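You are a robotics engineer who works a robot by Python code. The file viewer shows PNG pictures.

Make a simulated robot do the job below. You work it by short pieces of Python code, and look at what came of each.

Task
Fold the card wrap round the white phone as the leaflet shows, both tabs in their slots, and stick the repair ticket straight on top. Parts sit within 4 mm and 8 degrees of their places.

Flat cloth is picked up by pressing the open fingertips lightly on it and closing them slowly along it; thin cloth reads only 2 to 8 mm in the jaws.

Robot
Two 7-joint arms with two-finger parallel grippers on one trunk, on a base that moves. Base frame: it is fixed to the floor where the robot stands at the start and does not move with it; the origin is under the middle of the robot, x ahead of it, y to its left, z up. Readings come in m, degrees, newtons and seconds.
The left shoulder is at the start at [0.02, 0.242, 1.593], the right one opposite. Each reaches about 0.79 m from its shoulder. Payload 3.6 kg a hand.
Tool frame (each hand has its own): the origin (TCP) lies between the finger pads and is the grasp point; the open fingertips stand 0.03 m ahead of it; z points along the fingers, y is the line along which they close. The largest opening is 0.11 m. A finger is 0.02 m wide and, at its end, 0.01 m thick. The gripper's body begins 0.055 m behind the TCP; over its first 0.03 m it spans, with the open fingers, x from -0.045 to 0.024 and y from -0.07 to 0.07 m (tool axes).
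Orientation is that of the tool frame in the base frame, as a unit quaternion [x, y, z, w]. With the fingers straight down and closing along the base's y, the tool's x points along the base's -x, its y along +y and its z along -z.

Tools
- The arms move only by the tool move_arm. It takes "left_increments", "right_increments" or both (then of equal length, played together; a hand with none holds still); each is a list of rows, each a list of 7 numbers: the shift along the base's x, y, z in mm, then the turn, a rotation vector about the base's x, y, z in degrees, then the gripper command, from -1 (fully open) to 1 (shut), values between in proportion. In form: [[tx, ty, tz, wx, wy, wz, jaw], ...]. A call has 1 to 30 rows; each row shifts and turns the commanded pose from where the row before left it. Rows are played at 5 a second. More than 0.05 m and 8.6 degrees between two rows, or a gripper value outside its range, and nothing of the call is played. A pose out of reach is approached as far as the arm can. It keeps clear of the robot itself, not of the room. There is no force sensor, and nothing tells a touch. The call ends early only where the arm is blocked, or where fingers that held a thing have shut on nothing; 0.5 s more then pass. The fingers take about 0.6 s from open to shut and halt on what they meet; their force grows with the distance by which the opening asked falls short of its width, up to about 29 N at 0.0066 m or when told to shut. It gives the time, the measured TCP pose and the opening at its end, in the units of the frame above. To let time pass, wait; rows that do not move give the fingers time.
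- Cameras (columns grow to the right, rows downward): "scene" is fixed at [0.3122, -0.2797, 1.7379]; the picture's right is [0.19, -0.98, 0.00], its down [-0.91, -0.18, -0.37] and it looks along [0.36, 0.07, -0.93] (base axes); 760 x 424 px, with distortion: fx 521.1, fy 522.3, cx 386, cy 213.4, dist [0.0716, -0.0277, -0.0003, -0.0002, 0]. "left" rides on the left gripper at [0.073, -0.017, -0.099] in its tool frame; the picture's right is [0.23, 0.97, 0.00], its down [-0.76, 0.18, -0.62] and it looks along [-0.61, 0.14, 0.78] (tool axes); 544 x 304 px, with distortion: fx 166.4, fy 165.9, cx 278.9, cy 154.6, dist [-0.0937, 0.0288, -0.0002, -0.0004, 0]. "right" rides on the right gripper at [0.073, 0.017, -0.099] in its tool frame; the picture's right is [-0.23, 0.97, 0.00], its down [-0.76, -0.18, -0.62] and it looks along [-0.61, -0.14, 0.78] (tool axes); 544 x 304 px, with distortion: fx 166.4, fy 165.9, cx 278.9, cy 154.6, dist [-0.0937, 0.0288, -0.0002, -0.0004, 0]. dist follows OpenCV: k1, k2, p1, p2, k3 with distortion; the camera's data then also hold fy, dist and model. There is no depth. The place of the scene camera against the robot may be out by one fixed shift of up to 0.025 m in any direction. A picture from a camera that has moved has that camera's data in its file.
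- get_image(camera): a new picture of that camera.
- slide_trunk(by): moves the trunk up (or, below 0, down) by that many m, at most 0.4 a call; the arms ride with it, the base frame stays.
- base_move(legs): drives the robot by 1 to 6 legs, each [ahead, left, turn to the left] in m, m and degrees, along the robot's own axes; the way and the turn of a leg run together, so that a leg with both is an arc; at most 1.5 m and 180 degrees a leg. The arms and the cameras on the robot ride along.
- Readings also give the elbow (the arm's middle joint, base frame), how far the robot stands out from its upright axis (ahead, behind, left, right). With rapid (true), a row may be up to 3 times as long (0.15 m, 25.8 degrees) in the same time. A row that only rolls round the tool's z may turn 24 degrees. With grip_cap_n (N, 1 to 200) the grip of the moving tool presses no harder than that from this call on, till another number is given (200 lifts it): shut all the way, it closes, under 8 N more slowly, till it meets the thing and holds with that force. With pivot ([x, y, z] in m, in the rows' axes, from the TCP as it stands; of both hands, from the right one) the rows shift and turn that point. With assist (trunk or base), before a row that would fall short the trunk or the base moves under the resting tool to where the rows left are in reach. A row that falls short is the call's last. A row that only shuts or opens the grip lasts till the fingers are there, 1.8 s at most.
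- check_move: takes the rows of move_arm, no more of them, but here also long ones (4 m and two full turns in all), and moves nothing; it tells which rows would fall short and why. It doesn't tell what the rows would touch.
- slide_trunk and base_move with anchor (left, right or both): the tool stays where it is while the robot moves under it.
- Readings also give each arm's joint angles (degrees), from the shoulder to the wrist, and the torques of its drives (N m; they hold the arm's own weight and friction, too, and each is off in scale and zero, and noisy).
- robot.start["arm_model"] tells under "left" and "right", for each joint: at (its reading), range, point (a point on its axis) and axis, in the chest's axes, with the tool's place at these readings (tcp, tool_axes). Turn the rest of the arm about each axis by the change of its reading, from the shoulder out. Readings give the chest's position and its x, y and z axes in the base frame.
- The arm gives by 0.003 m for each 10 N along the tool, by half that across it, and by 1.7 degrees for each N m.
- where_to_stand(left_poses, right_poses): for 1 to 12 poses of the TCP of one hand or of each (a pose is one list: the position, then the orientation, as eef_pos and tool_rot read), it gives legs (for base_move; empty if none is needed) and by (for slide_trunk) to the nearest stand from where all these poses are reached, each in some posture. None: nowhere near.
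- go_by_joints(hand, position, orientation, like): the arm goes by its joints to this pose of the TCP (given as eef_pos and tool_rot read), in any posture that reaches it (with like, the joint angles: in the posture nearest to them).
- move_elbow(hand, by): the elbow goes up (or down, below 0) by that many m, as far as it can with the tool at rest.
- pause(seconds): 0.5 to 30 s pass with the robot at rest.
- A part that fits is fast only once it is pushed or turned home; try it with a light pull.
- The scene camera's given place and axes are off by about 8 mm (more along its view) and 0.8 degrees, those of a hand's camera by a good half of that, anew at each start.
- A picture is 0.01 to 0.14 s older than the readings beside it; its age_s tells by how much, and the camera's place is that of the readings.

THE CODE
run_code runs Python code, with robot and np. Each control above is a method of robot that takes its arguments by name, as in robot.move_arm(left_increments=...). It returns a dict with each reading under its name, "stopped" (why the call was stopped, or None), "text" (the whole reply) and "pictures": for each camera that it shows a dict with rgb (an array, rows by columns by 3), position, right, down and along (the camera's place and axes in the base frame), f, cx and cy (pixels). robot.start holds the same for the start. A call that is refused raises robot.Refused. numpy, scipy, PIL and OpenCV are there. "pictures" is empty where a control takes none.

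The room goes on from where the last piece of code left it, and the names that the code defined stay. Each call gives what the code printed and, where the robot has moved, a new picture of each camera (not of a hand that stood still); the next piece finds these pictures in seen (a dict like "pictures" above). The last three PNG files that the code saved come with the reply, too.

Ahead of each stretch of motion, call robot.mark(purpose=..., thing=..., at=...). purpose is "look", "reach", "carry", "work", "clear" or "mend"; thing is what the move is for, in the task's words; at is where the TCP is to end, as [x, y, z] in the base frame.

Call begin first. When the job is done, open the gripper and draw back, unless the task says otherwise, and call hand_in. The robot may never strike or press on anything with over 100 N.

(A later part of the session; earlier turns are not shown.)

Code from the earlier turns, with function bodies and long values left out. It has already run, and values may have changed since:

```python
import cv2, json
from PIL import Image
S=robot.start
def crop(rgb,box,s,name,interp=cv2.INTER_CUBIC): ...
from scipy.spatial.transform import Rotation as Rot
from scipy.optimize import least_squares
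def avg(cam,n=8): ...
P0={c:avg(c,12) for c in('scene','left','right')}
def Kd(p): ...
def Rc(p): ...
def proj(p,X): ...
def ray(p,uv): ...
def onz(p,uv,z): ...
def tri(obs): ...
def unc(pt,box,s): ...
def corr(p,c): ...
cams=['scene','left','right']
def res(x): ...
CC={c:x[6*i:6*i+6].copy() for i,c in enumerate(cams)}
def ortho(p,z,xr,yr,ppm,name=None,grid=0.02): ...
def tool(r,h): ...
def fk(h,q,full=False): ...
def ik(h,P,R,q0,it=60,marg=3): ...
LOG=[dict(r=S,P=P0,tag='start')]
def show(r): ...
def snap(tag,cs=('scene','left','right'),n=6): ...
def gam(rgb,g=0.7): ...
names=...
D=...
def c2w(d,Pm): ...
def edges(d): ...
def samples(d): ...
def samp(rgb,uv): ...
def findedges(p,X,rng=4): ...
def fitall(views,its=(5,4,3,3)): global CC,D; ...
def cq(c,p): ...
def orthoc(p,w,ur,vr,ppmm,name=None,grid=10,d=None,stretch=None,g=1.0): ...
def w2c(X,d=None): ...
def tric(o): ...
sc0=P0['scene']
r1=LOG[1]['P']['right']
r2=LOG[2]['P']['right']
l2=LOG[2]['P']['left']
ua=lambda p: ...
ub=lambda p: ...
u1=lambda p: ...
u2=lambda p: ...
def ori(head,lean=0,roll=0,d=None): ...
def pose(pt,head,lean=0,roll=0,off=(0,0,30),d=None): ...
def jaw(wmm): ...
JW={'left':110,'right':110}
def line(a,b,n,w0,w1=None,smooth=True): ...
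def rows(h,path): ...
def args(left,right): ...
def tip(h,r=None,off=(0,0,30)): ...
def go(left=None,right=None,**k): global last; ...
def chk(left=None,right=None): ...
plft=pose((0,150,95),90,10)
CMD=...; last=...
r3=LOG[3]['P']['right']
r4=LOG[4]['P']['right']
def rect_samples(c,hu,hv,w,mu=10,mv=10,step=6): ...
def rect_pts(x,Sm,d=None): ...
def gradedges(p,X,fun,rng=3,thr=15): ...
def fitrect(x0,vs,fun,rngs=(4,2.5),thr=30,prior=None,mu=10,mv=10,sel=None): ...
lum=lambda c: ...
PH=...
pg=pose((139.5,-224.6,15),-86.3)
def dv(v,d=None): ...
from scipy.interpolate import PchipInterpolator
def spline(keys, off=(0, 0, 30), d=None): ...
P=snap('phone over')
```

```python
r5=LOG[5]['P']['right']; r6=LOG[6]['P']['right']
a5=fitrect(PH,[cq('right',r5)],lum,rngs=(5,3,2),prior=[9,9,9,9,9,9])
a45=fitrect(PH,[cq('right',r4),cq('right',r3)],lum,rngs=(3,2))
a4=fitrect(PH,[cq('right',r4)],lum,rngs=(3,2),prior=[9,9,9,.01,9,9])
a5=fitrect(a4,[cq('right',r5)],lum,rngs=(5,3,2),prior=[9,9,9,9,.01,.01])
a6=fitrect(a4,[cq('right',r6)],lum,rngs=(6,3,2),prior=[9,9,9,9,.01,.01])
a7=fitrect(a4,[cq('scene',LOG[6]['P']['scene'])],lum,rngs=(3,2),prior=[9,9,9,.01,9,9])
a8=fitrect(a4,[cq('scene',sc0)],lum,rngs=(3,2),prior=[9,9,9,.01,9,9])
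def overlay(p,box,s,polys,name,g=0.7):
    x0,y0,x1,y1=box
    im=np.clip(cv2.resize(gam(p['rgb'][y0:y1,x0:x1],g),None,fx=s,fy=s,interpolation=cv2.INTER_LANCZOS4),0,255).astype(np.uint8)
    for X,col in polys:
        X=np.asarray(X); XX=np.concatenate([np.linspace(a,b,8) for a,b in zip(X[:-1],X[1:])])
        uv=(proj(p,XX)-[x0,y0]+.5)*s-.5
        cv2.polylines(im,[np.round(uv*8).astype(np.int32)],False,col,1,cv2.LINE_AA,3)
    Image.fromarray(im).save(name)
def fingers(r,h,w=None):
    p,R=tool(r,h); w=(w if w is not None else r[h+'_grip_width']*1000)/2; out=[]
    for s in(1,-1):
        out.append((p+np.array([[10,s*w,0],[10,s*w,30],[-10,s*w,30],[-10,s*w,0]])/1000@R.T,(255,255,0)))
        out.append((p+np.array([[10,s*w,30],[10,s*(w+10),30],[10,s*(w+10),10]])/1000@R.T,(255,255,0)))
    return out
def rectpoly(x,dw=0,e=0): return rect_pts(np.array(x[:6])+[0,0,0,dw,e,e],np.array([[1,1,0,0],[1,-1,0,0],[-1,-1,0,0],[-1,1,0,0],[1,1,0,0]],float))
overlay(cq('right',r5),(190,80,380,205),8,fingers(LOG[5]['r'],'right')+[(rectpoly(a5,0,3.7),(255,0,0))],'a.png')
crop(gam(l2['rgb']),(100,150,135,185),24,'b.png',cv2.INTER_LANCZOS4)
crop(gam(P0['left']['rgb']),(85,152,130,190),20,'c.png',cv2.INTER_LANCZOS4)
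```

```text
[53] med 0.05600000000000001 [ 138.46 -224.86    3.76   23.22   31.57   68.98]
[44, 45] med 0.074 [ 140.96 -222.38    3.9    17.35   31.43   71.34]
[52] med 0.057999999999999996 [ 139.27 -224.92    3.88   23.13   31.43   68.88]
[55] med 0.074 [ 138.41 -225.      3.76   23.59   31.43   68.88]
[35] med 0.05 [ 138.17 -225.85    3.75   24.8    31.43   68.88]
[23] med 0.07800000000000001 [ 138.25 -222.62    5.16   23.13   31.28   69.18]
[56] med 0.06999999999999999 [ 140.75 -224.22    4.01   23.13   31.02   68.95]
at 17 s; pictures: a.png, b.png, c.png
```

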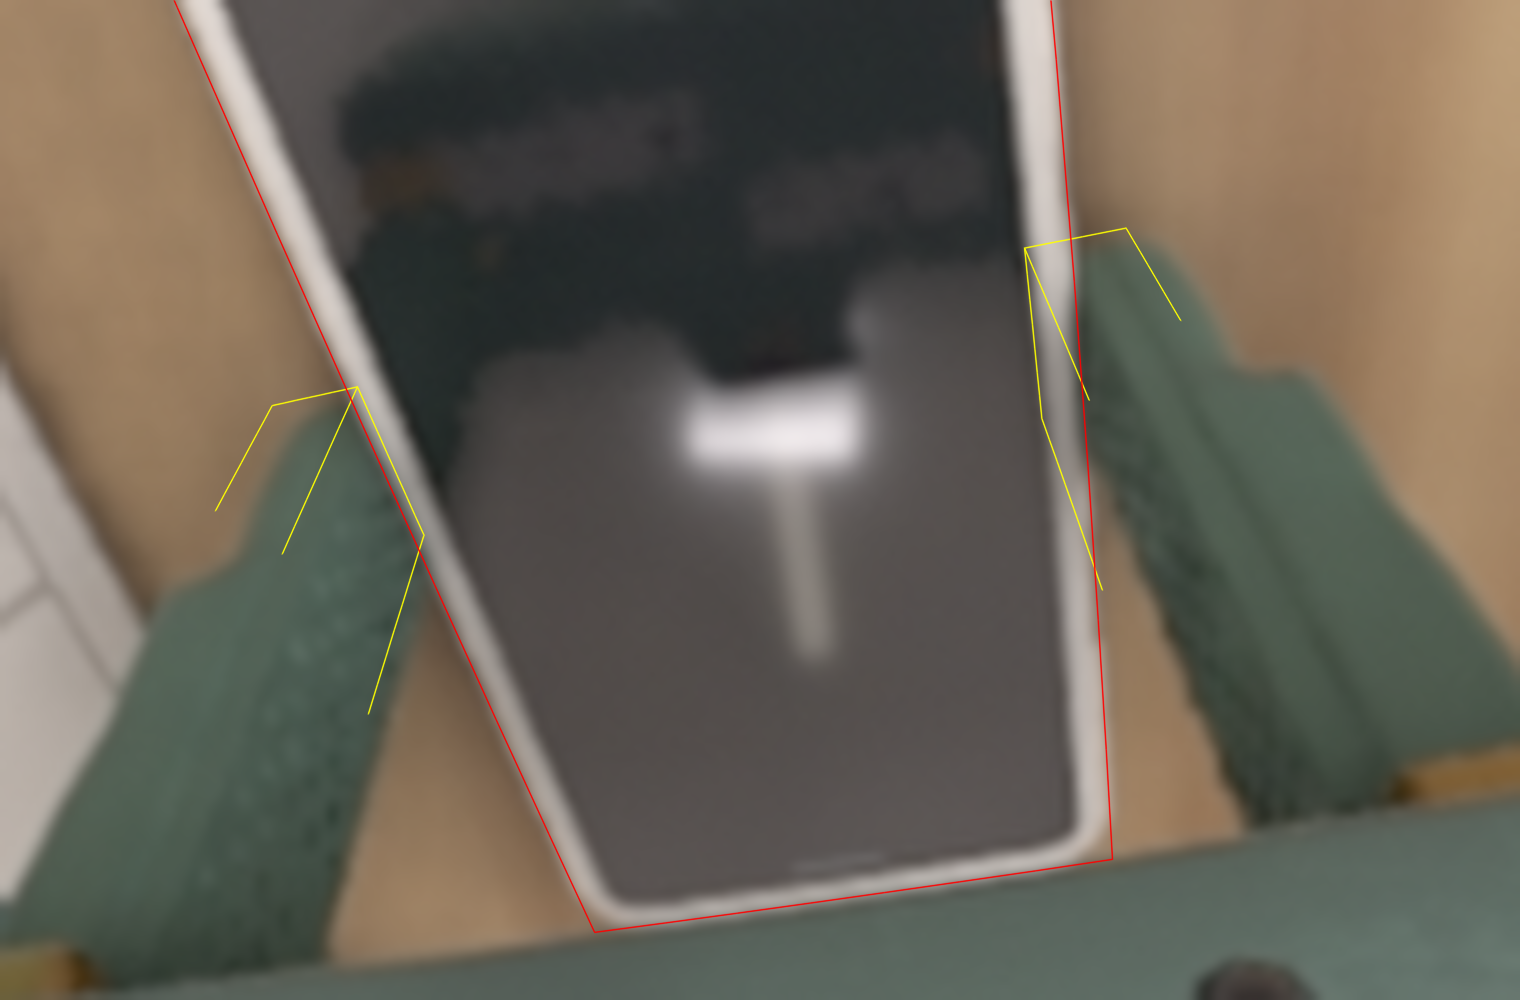

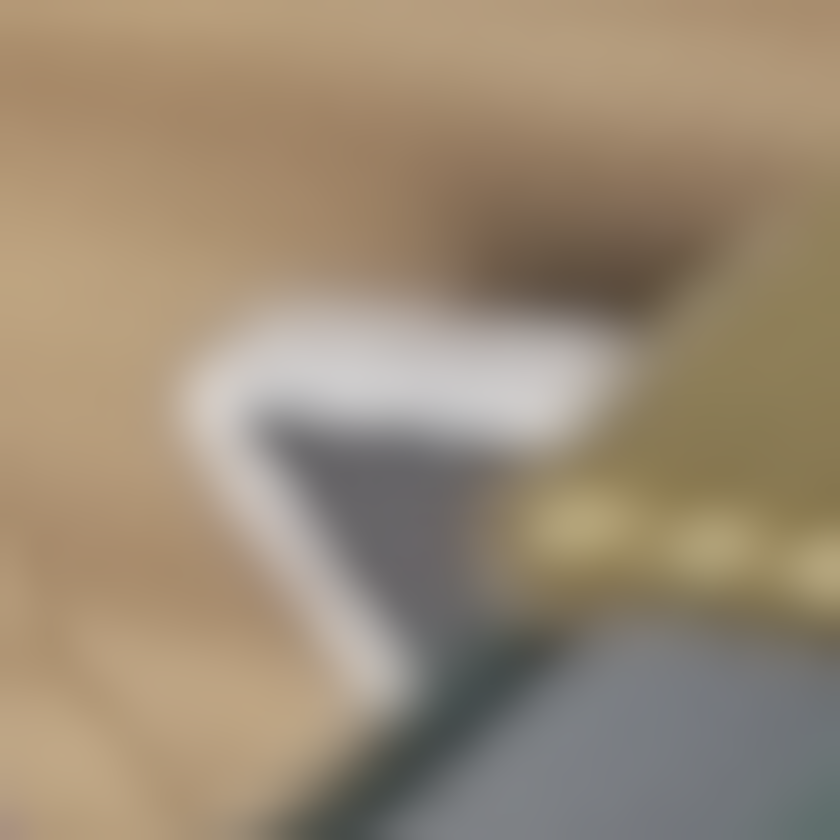

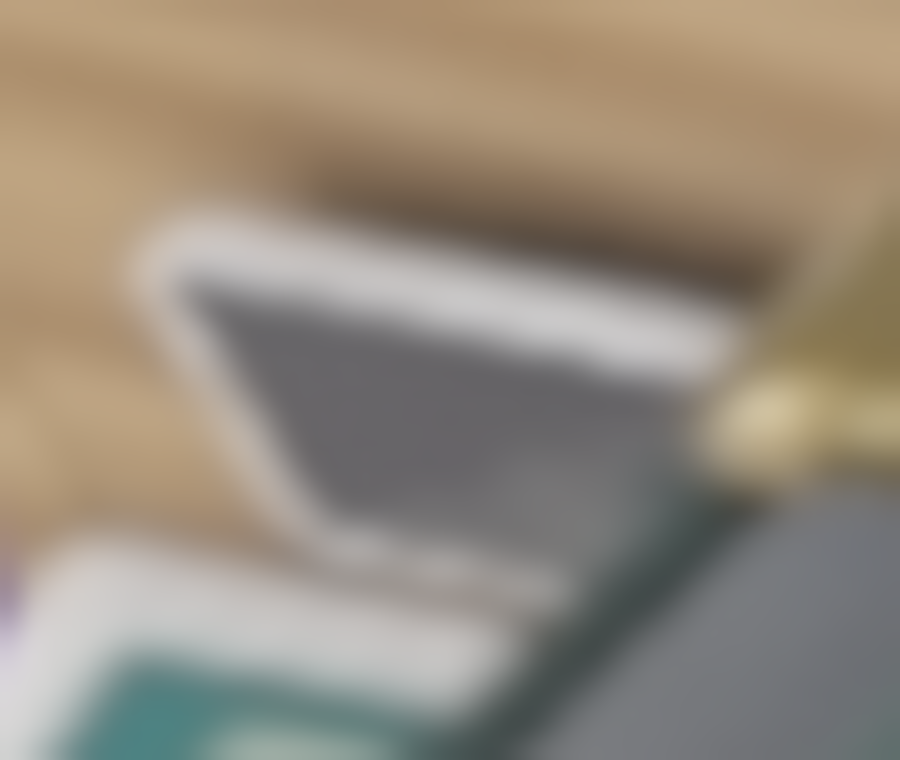

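```python
print(r6['r'].keys())
MNT={}
for h in('left','right'):
    p,R=tool(S,h); pc=S['pictures'][h]; MNT[h]=((pc['position']-p)@R,Rc(pc)@R); print(MNT[h])
def toolp(h,pic):
    R=Rc(pic).T@MNT[h][1]; return pic['position']-R@MNT[h][0],R
def tipp(h,pic,off=(0,0,30)):
    p,R=toolp(h,pic); return w2c(p+R@np.array(off)/1000.)
for L in LOG:
    for h in('left','right'):
        if h in L['P']: print(L['tag'],h,tip(h,L['r']).round(1),tipp(h,L['P'][h]).round(1))
def fingers(h,pic,w):
    p,R=toolp(h,pic); w=w/2; out=[]
    for s in(1,-1):
        out.append((p+np.array([[10,s*w,0],[10,s*w,30],[-10,s*w,30],[-10,s*w,0]])/1000@R.T,(255,255,0)))
        out.append((p+np.array([[10,s*w,30],[10,s*(w+10),30],[10,s*(w+10),10]])/1000@R.T,(255,255,0)))
    return out
overlay(cq('right',r4),(190,80,400,205),7,fingers('right',r4,95.1),'a.png')
Pn={c:avg(c,6) for c in cams}
overlay(cq('right',Pn['right']),(220,90,340,205),9,fingers('right',Pn['right'],0),'b.png')
overlay(cq('left',Pn['left']),(170,90,400,205),6.5,fingers('left',Pn['left'],95),'c.png')
print(tipp('right',Pn['right']))
```

```text
dict_keys(['stopped', 'text', 'taken', 'pictures'])
(array([ 0.073 , -0.0183, -0.0968]), array([[ 0.2272,  0.9738, -0.0003],
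       [-0.7611,  0.1774, -0.6239],
       [-0.6075,  0.142 ,  0.7815]]))
(array([ 0.0723,  0.0184, -0.1001]), array([[-0.2271,  0.9739,  0.0009],
       [-0.7619, -0.1771, -0.623 ],
       [-0.6066, -0.1421,  0.7822]]))
start left [-308.5  143.5  235.4] [-308.5  143.5  235.4]
start right [-195.2 -202.2  284.1] [-195.2 -202.2  284.1]
drove left [-90.3  -0.9 234.1] [-92.2   1.  235.9]
drove right [ -23.4 -358.2  282.7] [ -25.  -358.   282.5]
low1 left [-91.2   0.4 115.8] [-91.3   0.4 117. ]
low1 right [ -24.  -357.5  164.7] [ -25.  -359.1  163.4]
hover0 left [ -4.2 149.2  99.1] [ -2.3 149.3  99.5]
hover0 right [ 138.5 -222.4  207.9] [ 139.4 -223.   206.4]
hover1 left [ -4.1 148.7  99.6] [ -3.  148.8 101. ]
hover1 right [ 135.8 -223.    59.8] [ 137.8 -222.9   57.6]
phone grip right [ 141.4 -224.7   13.7] [ 142.2 -224.7   12.8]
phone over left [ -3.1 148.5  97.9] [ -2.  147.8  99.6]
phone over right [ 120.3 -194.6   40.8] [ 122.4 -196.5   41.9]
[ 122.3944 -196.4689   41.8644]
at 17 s; pictures: a.png, b.png, c.png
```

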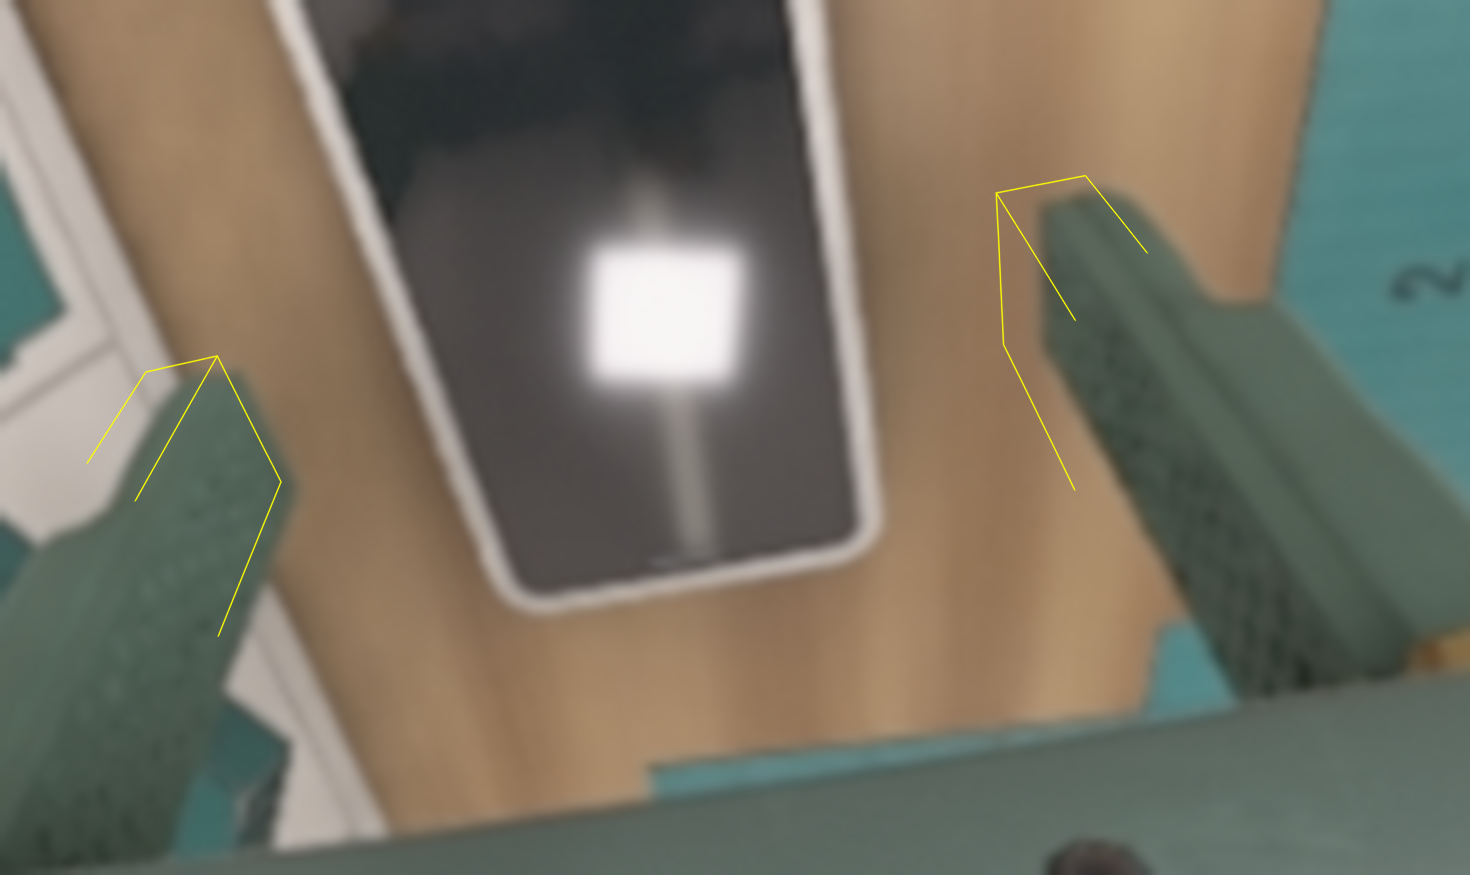

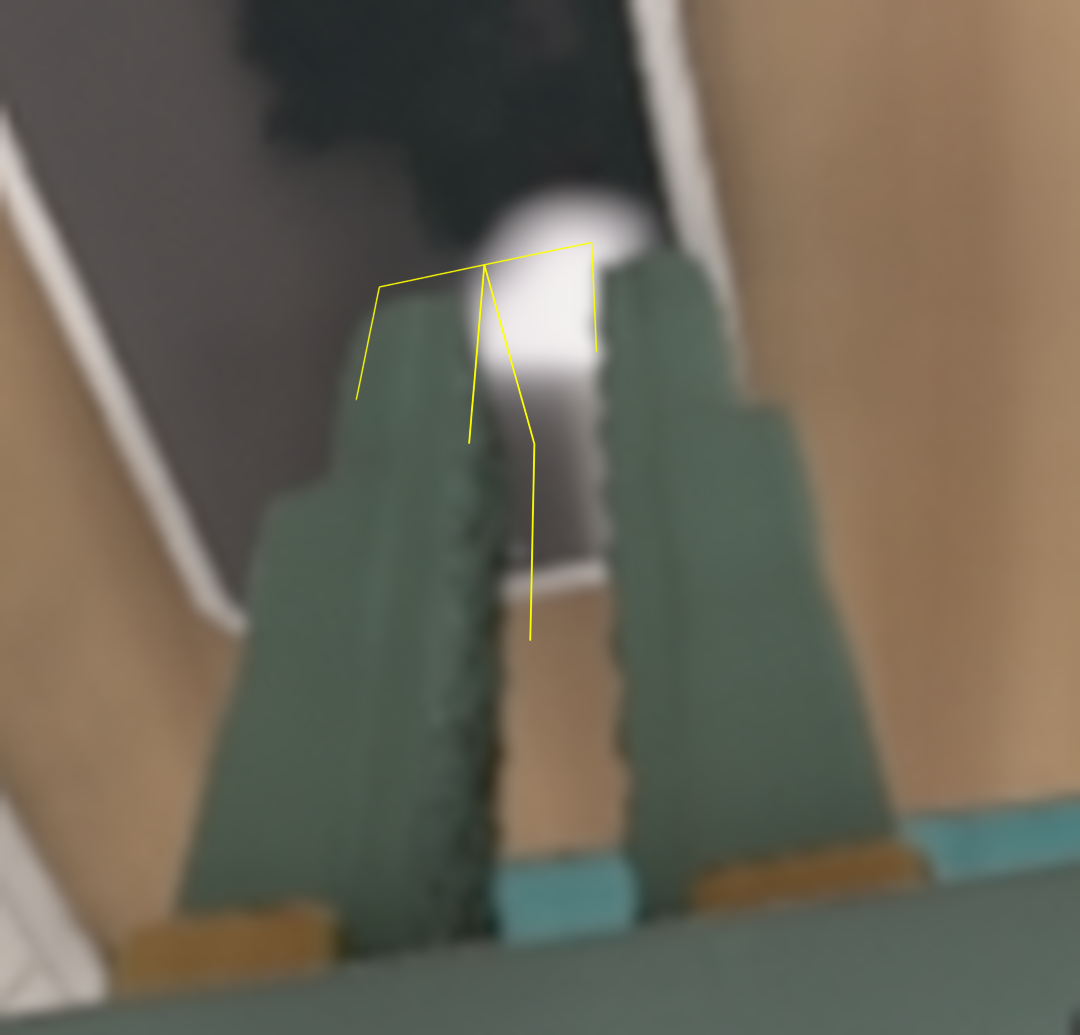

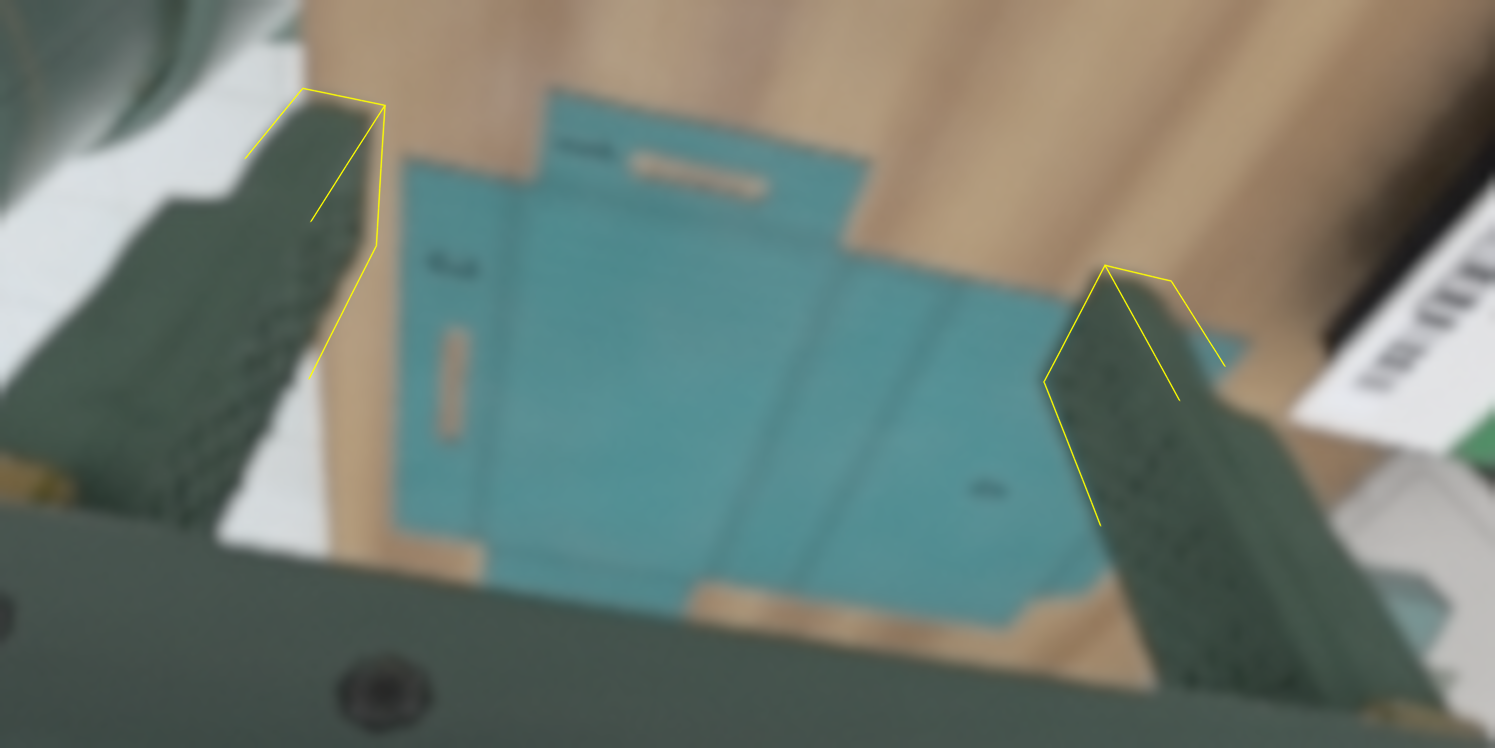

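```python
for h in('left','right'):
    A=[];B=[]
    for L in LOG[:6]:
        if h in L['P']:
            p,R=tool(L['r'],h); pc=L['P'][h]; A.append((pc['position']-p)@R); B.append(Rc(pc)@R)
    Rm=Rot.from_matrix(np.array(B)).mean(); print(np.mean(A,0)*1000,np.std(A,0)*1000,np.std((Rot.from_matrix(np.array(B))*Rm.inv()).as_rotvec(),0)*1000)
    MNT[h]=(np.array([.073,-.017 if h=='left' else .017,-.099]),Rm.as_matrix())
print('left image shift',cv2.phaseCorrelate(LOG[4]['P']['left']['rgb'][60:170,235:330,0],LOG[6]['P']['left']['rgb'][60:170,235:330,0]), LOG[4]['P']['left']['position'],LOG[6]['P']['left']['position'])
def toolcam(h,pic):
    q=dict(pic); q['position']=MNT[h][0]; q['right'],q['down'],q['along']=MNT[h][1]; return q
def fsamples(w,F):
    g,hw,tz=F; Pm=[]
    for s in(1,-1):
        y=s*(w/2+g)
        for x_ in(-6,-3,0,3,6): Pm.append([[x_,y,tz],[x_+.5,y,tz],[x_,y,tz+.5]])
        for z_ in(4,9,14,19,24): Pm.append([[-hw,y,tz-z_],[-hw,y,tz-z_+.5],[-hw-.5,y,tz-z_]])
        for y_ in(2,3.5,5): Pm.append([[hw,y+s*y_,tz],[hw,y+s*y_+.5,tz],[hw,y+s*y_,tz+.5]])
    return np.array(Pm)/1000
FF=np.array([1,9.5,30.])
def fitall(views,fviews,its=(5,3,3),extra=None):
    global D,CC,FF,PV
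    for rng in its:
        X=samples(D); M=[findedges(corr(p,CC[c]),X,rng) for c,p in views]
        MF=[gradedges(corr(toolcam(h,p),CC[h]),fsamples(w,FF),lambda c:c[...,0],rng+2,15) for h,p,w in fviews]
        nn=len(names)
        def rs(x):
            d=dict(zip(names,x[24:24+nn])); X=samples(d)[:,0]; r=[]; pv=x[24+nn:].reshape(-1,6)
            for j,((c,p),m) in enumerate(zip(views,M)):
                if len(m)==0: continue
                i=cams.index(c); uv=proj(corr(p,(x[6*i:6*i+6]+pv[j])/1000),X[m[:,0].astype(int)])
                r.append((((uv-m[:,1:3])*m[:,3:5]).sum(1)-x[18+i])/0.25)
            for (h,p,w),m in zip(fviews,MF):
                i=cams.index(h); uv=proj(corr(toolcam(h,p),x[6*i:6*i+6]/1000),fsamples(w,x[21:24])[m[:,0].astype(int),0])
                r.append((((uv-m[:,1:3])*m[:,3:5]).sum(1))/0.4)
            r=[np.concatenate(r)]; r[0]=np.sign(r[0])*np.sqrt(4*np.log1p(r[0]**2/4))
            r+= [x[0:3]/12,x[3:6]/10,x[6:9]/3,x[9:12]/6,x[12:15]/3,x[15:18]/6,x[18:21]/0.15,(x[21:24]-[0,10,30])/[1,1,.7],(pv/[.7,.7,.7,2,2,2]).ravel()]
            if extra: r.append(extra(d))
            return np.concatenate(r)
        x0=np.r_[np.concatenate([CC[c] for c in cams])*1000,0,0,0,FF,[D[k] for k in names],np.zeros(6*len(views))]
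        s=least_squares(rs,x0,max_nfev=25); x=s.x
        CC={c:x[6*i:6*i+6]/1000 for i,c in enumerate(cams)}; D=dict(zip(names,x[24:24+nn])); FF=x[21:24]; PV=x[24+nn:].reshape(-1,6)
        print([len(m) for m in M],[len(m) for m in MF],np.std(s.fun))
    sd=np.sqrt(np.diag(np.linalg.pinv(s.jac.T@s.jac)))
    print(x[:18].reshape(3,6).round(1),sd[:18].reshape(3,6).round(1),x[18:24],sd[21:24]); print(PV.round(1))
    print({k:(round(float(D[k]),1),round(float(e),1)) for k,e in zip(names,sd[24:])})
views=[('scene',P0['scene'])]+[(c,L['P'][c]) for L in LOG for c in('left','right') if c in L['P']]
fviews=[(h,LOG[i]['P'][h],w) for h in('left','right') for i,w in[(0,110),(2,110),(4,95)]]
fitall(views,fviews,(5,3))
```

```text
[ 73.3035 -17.3668 -97.8017] [0.7602 0.8461 0.6714] [0.6076 1.9357 0.6717]
[ 72.9435  17.4272 -99.0144] [0.4847 0.7732 0.8304] [1.4447 0.8614 1.4918]
left image shift ((0.07999051059107387, 0.30253340655254135), 0.9845045001970397) [0.5801 0.0963 1.0135] [0.5809 0.0952 1.0121]
[189, 72, 125, 157, 139, 114, 119, 63, 117, 85, 51, 51, 73, 61] [20, 20, 19, 18, 25, 25] 0.6056024266056432
[189, 70, 125, 161, 148, 120, 119, 89, 117, 86, 37, 22, 87, 48] [20, 21, 19, 17, 24, 26] 0.4528225012943271
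[[ 3.3 -6.  13.6  4.6  9.8  6.5]
 [-3.1  1.2  3.  -1.5  0.   6. ]
 [-0.1 -0.8  6.2 -1.7  8.3  5.5]] [[3.3 2.5 1.6 3.1 3.7 2.2]
 [0.2 0.5 0.8 1.4 1.3 0.9]
 [0.2 0.5 0.8 1.4 1.2 0.9]] [-0.0017 -0.0232 -0.0183  1.0051  9.634  29.7437] [0.2437 0.0792 0.6646]
[[ 0.  -0.   0.   0.2  0.4  0.3]
 [ 1.   0.4 -0.8 -0.3  0.2  1.5]
 [ 0.1 -0.5  0.3 -0.5 -2.2 -1.7]
 [-0.9  0.5 -0.   2.8  0.5  0. ]
 [ 0.1  0.3 -0.7  2.   0.2  0.8]
 [-0.5 -0.1  0.2  0.6  0.   1.2]
 [ 1.1  0.3 -0.9 -0.6  0.3  0.4]
 [ 0.2  0.6  0.5 -0.1 -0.3  0.4]
 [ 0.1 -0.  -0.7 -1.  -2.5  0.1]
 [ 0.8  0.2  0.8 -0.9 -1.5  0. ]
 [ 0.2 -0.8  0.2 -1.6  0.1  1.3]
 [-0.4 -0.5  0.1 -1.4  1.2  0.3]
 [ 0.1 -0.2 -0.2 -0.9 -0.5  0.3]
 [ 1.1  0.   1.5  1.7  1.2  1.8]]
{'x': (570.0, 0.3), 'y': (-147.5, 0.3), 'yaw': (-7.5, 0.1), 'z': (799.4, 0.8), 'hv': (77.8, 0.1), 'u3': (-69.7, 0.1), 'v1': (104.5, 0.2), 'w1': (37.5, 0.1), 'v2': (-106.4, 0.2), 'w2': (37.9, 0.1), 'ws': (28.2, 0.1), 'vl2': (-279.5, 0.3), 'tv2': (-286.5, 0.4), 'th2': (0.4, 0.3), 'u4': (155.7, 0.3), 'ul4': (171.4, 0.3), 'lw4': (51.5, 0.2), 'tu4': (179.3, 0.4), 'th4': (0.4, 0.6), 'h1': (-0.1, 0.1), 'h3': (-0.3, 0.2), 'hs': (0.3, 0.2), 'h4': (-0.3, 0.2)}
at 17 s; pictures: none, as the robot has not moved
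```

```python
def cv_(p):
    for j,(c,q) in enumerate(views):
        if q is p: return corr(p,CC[c]+PV[j]/1000)
PH=fitrect([140,-224,3.9,20,31.5,69.5],[cv_(r4),cv_(r3),cv_(sc0),cv_(r1),cv_(r2),cv_(P0['right'])],lum,rngs=(3,2))
b=fitrect(PH,[cv_(r4),cv_(r3)],lum,rngs=(3,2))
b=fitrect(PH,[cv_(r4),cv_(sc0)],lum,rngs=(3,2))
b=fitrect(PH,[cv_(r4),cv_(r2),cv_(r1)],lum,rngs=(3,2))
a5=fitrect(PH,[cv_(r5)],lum,rngs=(6,3,2),prior=[9,9,9,9,.01,.01])
a6=fitrect(PH,[cv_(r6)],lum,rngs=(6,3,2),prior=[9,9,9,.01,9,9])
a7=fitrect(PH,[cq('scene',LOG[6]['P']['scene'])],lum,rngs=(3,2),prior=[9,9,9,.01,9,9])
a8=fitrect(PH,[cq('scene',sc0)],lum,rngs=(3,2),prior=[9,9,9,.01,9,9])
print(tipp('right',r5),tip('right',LOG[5]['r']))
def fingers(h,pic,w):
    p,R=toolp(h,pic); w=w/2+FF[0]; a=FF[1]; t=FF[2]; out=[]
    for s in(1,-1):
        out.append((p+np.array([[a,s*w,0],[a,s*w,t],[-a,s*w,t],[-a,s*w,0]])/1000@R.T,(255,255,0)))
        out.append((p+np.array([[a,s*w,t],[a,s*(w+10),t],[a,s*(w+10),10]])/1000@R.T,(255,255,0)))
    return out
overlay(cq('right',r5),(190,80,380,205),8,fingers('right',r5,70.5)+[(rectpoly(a5,0,3.7),(255,0,0))],'a.png')
orthoc(cv_(r6),PH[3],(90,195),(-310,-140),7,'b.png');
```

```text
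[54, 46, 56, 40, 30, 56] med 0.194 [ 141.44 -225.49    3.97   22.96   30.9    69.  ]
[52, 45] med 0.11000000000000001 [ 140.96 -225.04    3.92   21.6    31.77   69.58]
[52, 54] med 0.07600000000000001 [ 140.62 -226.23    3.93   24.86   31.16   68.36]
[51, 29, 39] med 0.142 [ 140.56 -226.43    3.94   24.88   31.08   68.28]
[53] med 0.072 [ 140.25 -225.77    3.71   26.14   30.91   69.  ]
[35] med 0.032 [ 139.71 -224.53    3.72   22.96   31.85   70.26]
[23] med 0.054000000000000006 [ 139.89 -223.94    4.29   22.96   31.39   69.52]
[54] med 0.074 [ 141.67 -225.52    4.     22.96   31.19   69.3 ]
[ 140.2608 -224.0702   14.96  ] [ 140.7485 -224.5699   14.8286]
at 17 s; pictures: a.png, b.png
```

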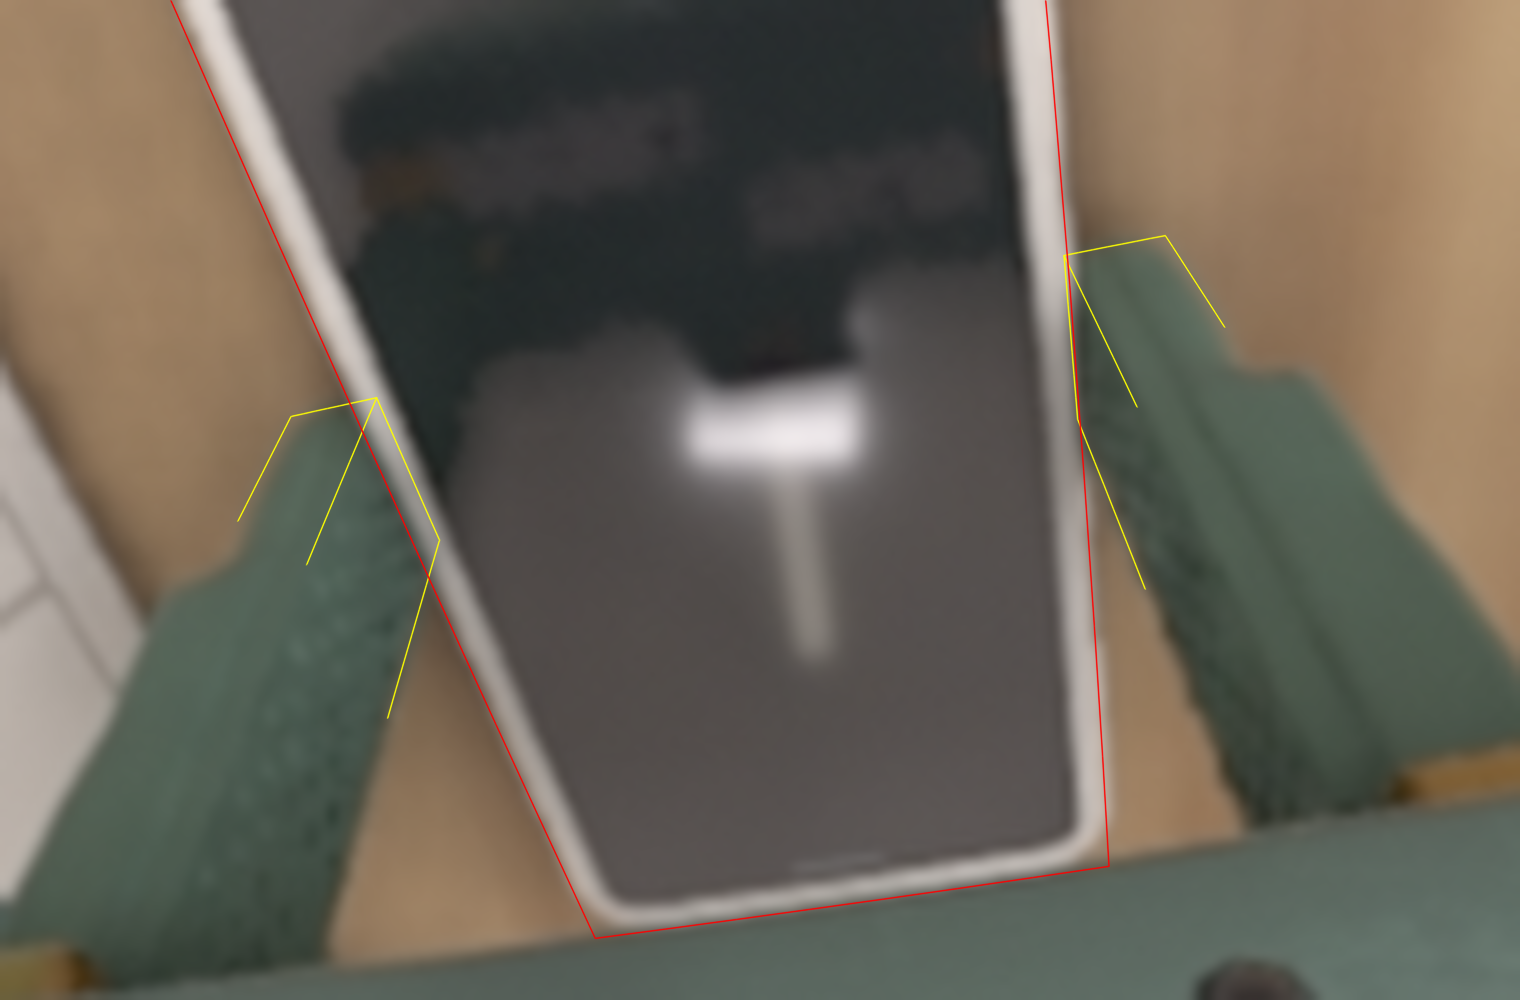

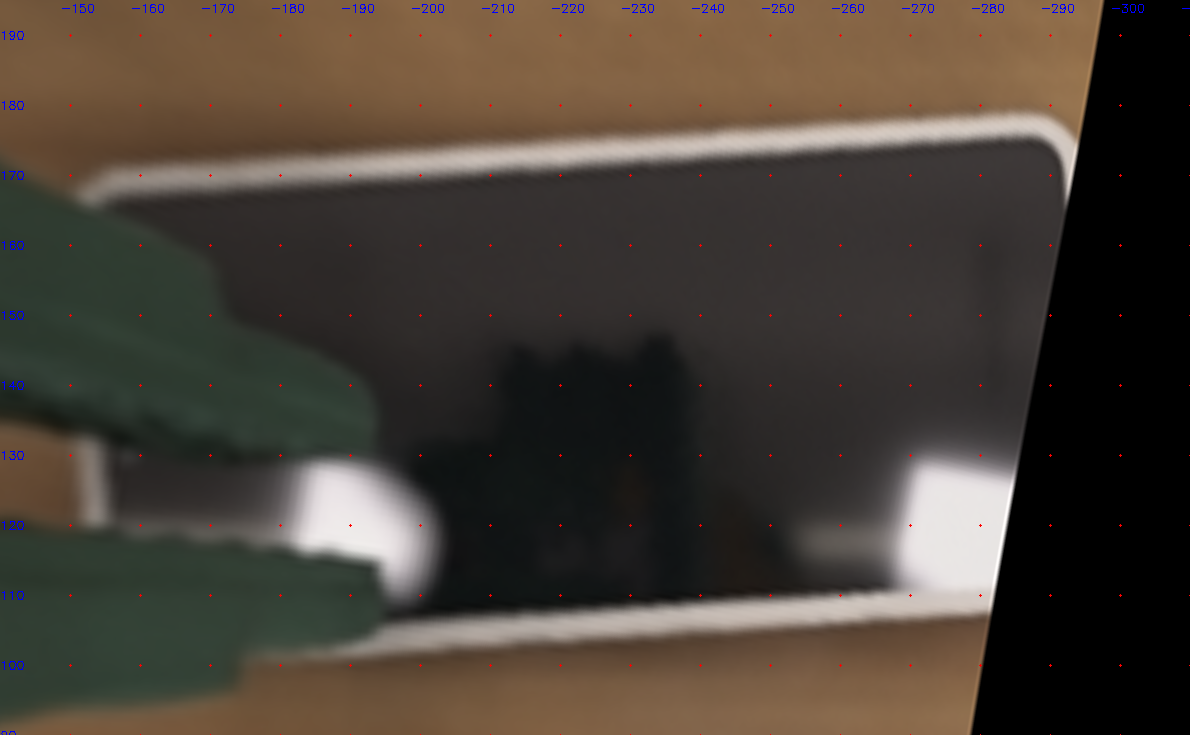

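```python
CMD['right']=((tool(last,'right')[0]+toolp('right',Pn['right'])[0])/2,tool(last,'right')[1])
def key(h,off=(0,0,30),d=None):
    d=d or D; p,R=CMD[h]; t=w2c(p+R@np.array(off)/1000.,d)
    Rr=Rot.from_euler('z',-d['yaw'],degrees=True).as_matrix()@R@np.diag([1,-1,-1.])
    a,l,r=Rot.from_matrix(Rr).as_euler('ZYX',degrees=True)
    return [0,*t,a,l,r,JW[h]]
JW['right']=60
print(np.round(key('right'),1),np.round(key('left'),1))
robot.mark(purpose='mend',thing='white phone',at=pose((139.8,-224.8,14),-86.1)[0].tolist())
pa=spline([key('right'),(1,126,-202,42,-86.5,0,0,86),(4,139,-223.5,38,-86.1,0,0,86),(8,139.8,-224.8,14,-86.1,0,0,86)])
go(right=pa+[pa[-1][:2]+(0,)]*4)
P=snap('phone grip2',('right',))
overlay(cq('right',P['right']),(190,80,380,205),8,fingers('right',P['right'],last['right_grip_width']*1000),'a.png')
print(tipp('right',P['right']))
```

```text
[   0.   120.1 -195.1   43.   -86.7    0.1    0.2   60. ] [  0.   -3.6 149.8 101.2  90.   10.    0.   96. ]
t 20.2 stopped None
  right tip [ 138.9 -222.4   13.6] err [-0.9  2.3 -0.4] [ 0.2 -0.  -0. ] w 0.0705 
     q [35.0, -5.4, -1.5, 55.5, 142.8, 106.2, 56.7] tau [13.01, -0.24, -0.19, 4.7, -0.21, 0.3, -0.06]
[ 138.4621 -221.8156   13.5746]
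at 20 s; pictures: scene, right, a.png
```

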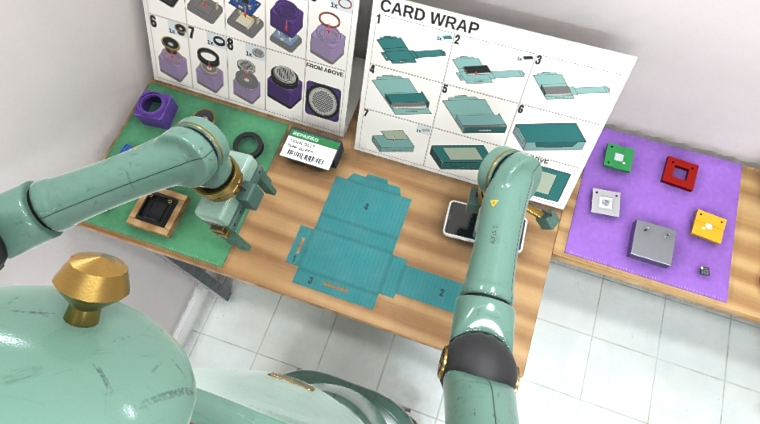

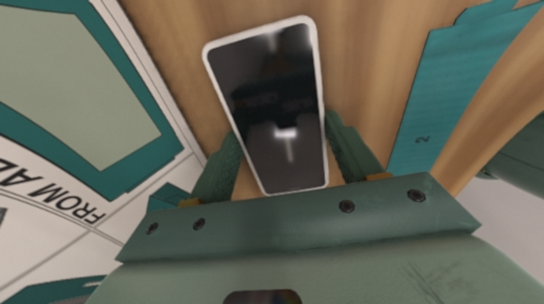

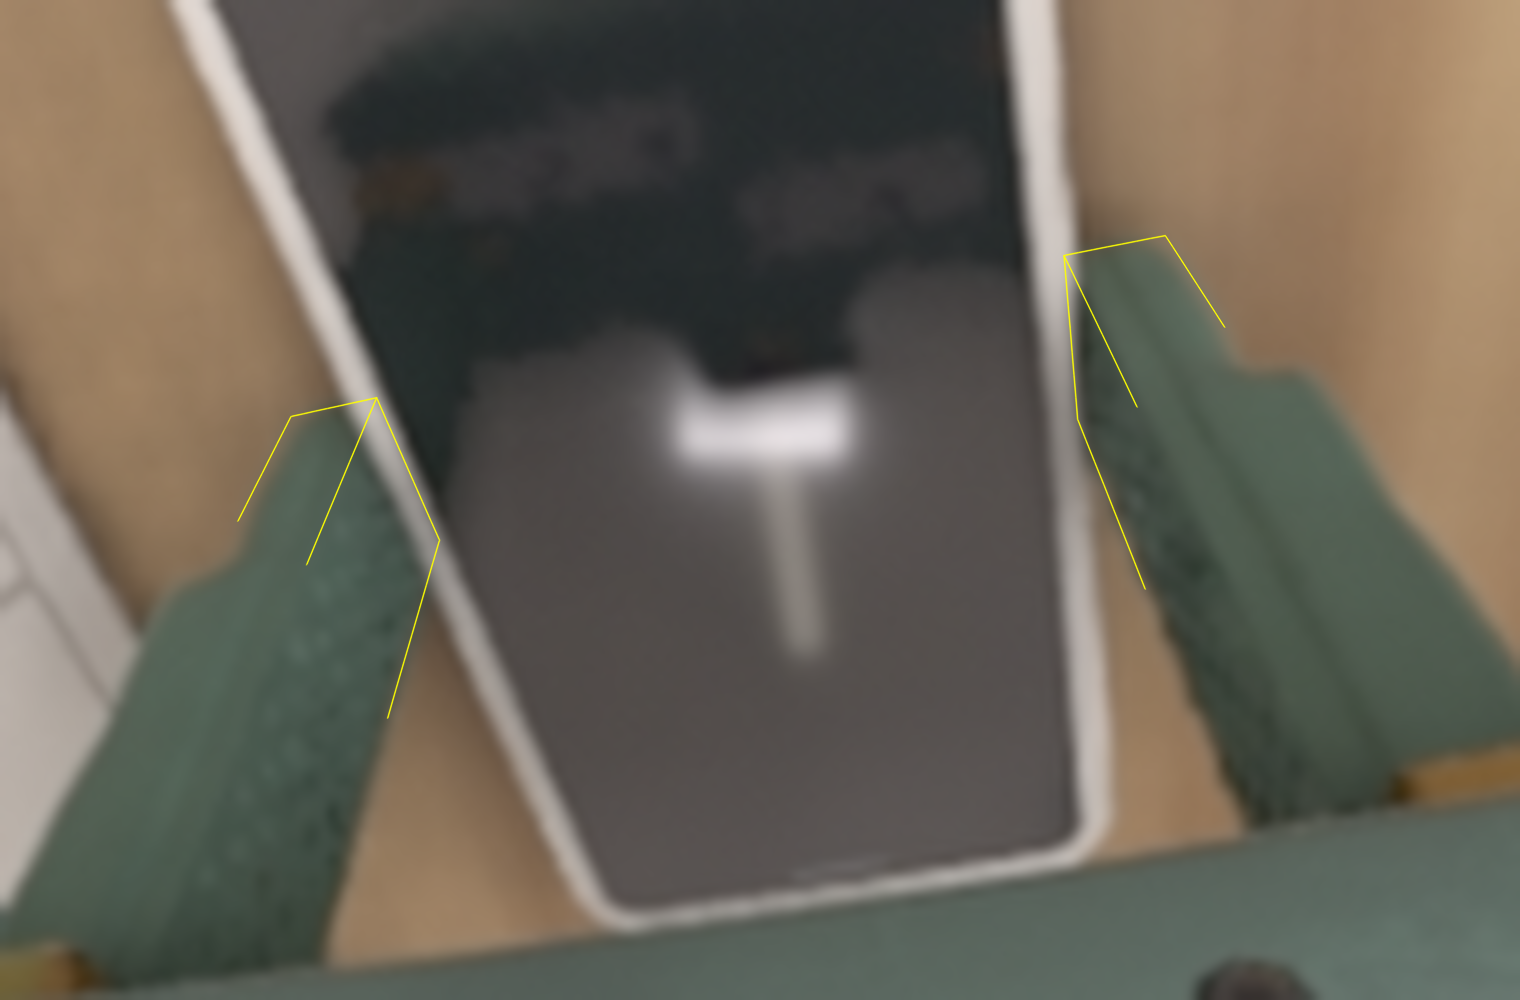

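```python
go(right=[CMD['right']+(0,)],grip_cap_n=200)
robot.mark(purpose='carry',thing='white phone',at=pose((0.7,0,0),-90)[0].tolist())
go(right=spline([key('right'),(2,139.8,-224.8,16.5,-86.1,0,0,0),(4,139.8,-224.8,21,-86.1,0,0,0)]))
P=snap('phone lift',('right',))
overlay(cq('right',P['right']),(190,80,380,205),8,fingers('right',P['right'],last['right_grip_width']*1000),'a.png')
print(tipp('right',P['right']))
a=fitrect([139,-224.5,3.9,24.5,31.2,69.2],[cq('right',LOG[-2]['P']['right'])],lum,rngs=(6,3,2),prior=[9,9,9,9,.01,.01])
a=fitrect([139,-224.5,3.9,29,31.2,69.2],[cq('right',P['right'])],lum,rngs=(7,4,2),prior=[9,9,9,9,.01,.01])
```

```text
t 20.7 stopped None
  right tip [ 138.9 -222.4   13.5] err [-0.9  2.3 -0.5] [ 0.2 -0.  -0. ] w 0.0703 
     q [35.2, -5.5, -1.5, 55.1, 142.8, 106.2, 56.7] tau [14.05, -0.93, -0.32, 5.27, -0.15, 0.12, -0.09]
t 21.9 stopped None
  right tip [ 137.7 -223.3   22.8] err [-2.1  1.4  1.8] [ 0.2 -0.  -0. ] w 0.0703 
     q [34.6, -5.2, -2.1, 57.7, 142.0, 108.7, 55.6] tau [15.91, -0.7, -0.24, 5.82, -0.11, 0.02, -0.06]
[ 137.804  -223.8539   21.8032]
[55] med 0.046000000000000006 [ 138.43 -222.98    3.7    23.69   31.73   69.2 ]
[55] med 0.05600000000000001 [ 137.75 -225.04    3.8    32.04   31.69   69.2 ]
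at 22 s; pictures: scene, right, a.png
```

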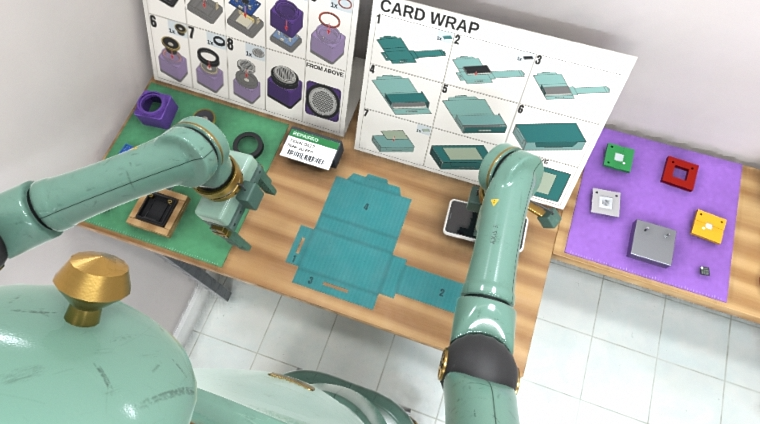

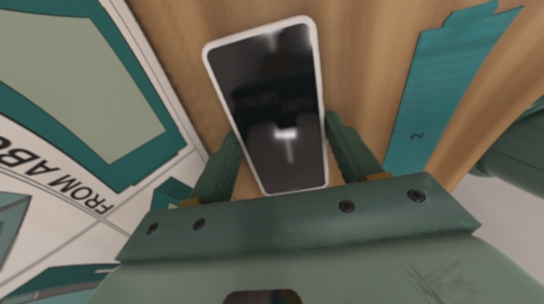

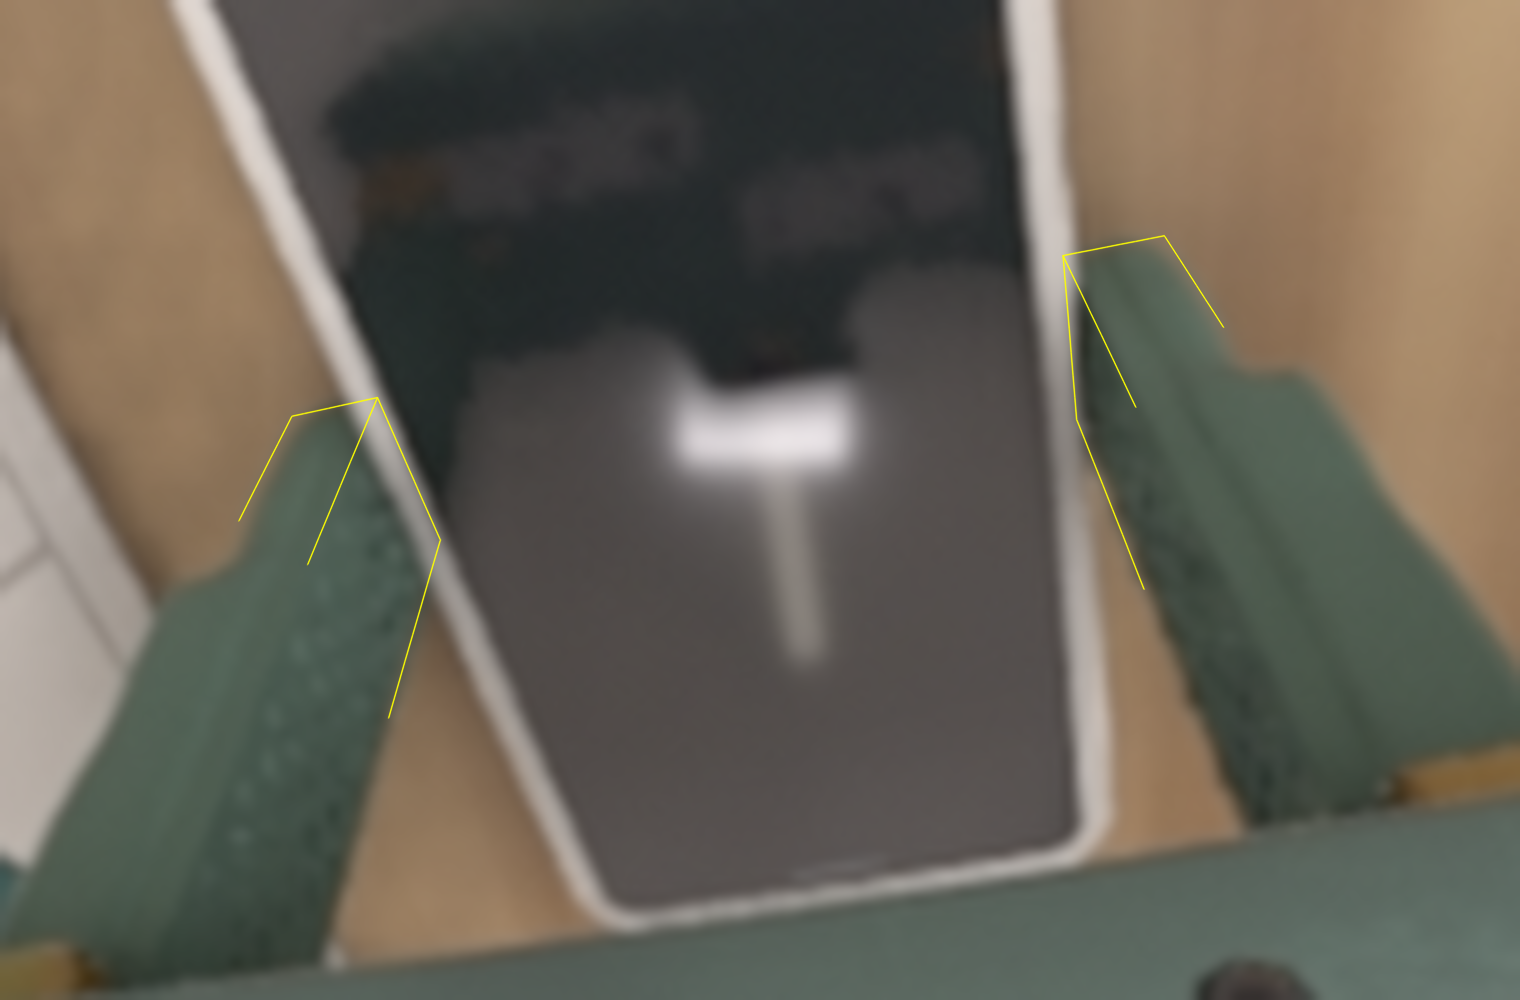

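```python
CMD['right']=(CMD['right'][0]+dv([-1.5,1.7,0.4]),CMD['right'][1])
go(right=spline([key('right'),(2,134,-216,32,-86.3,0,0,0),(7,72,-117,42,-88,0,0,0),(12,7,-10,24,-89.7,0,0,0),(14,0.7,1.2,13,-89.8,0,0,0)]))
P=snap('phone over2')
print(tipp('right',P['right']))
a=fitrect([0.7,0,0,23,31.7,69.2],[cq('right',P['right'])],lum,rngs=(7,4,2),prior=[9,9,9,9,.01,.01])
orthoc(cq('right',P['right']),0,(-80,90),(-115,115),6,'a.png',stretch=(20,150));
crop(gam(P['left']['rgb']),(210,90,360,200),9,'b.png',cv2.INTER_LANCZOS4)
```

```text
t 24.5 stopped None
  right tip [ 19.5 -31.3  29.8] err [ 18.9 -32.7  16.8] [0.2 0.1 0.9] w 0.0703 
     q [23.2, -8.9, -37.5, 75.9, 144.8, 120.0, 86.8] tau [11.66, -6.26, 0.9, 6.27, -0.08, 0.16, -0.1]
[ 18.8313 -31.4531  30.3601]
[7] med 0.08600000000000001 [ 0.91 -4.72  3.02 17.04 31.7  69.2 ]
at 25 s; pictures: scene, right, a.png, b.png
```

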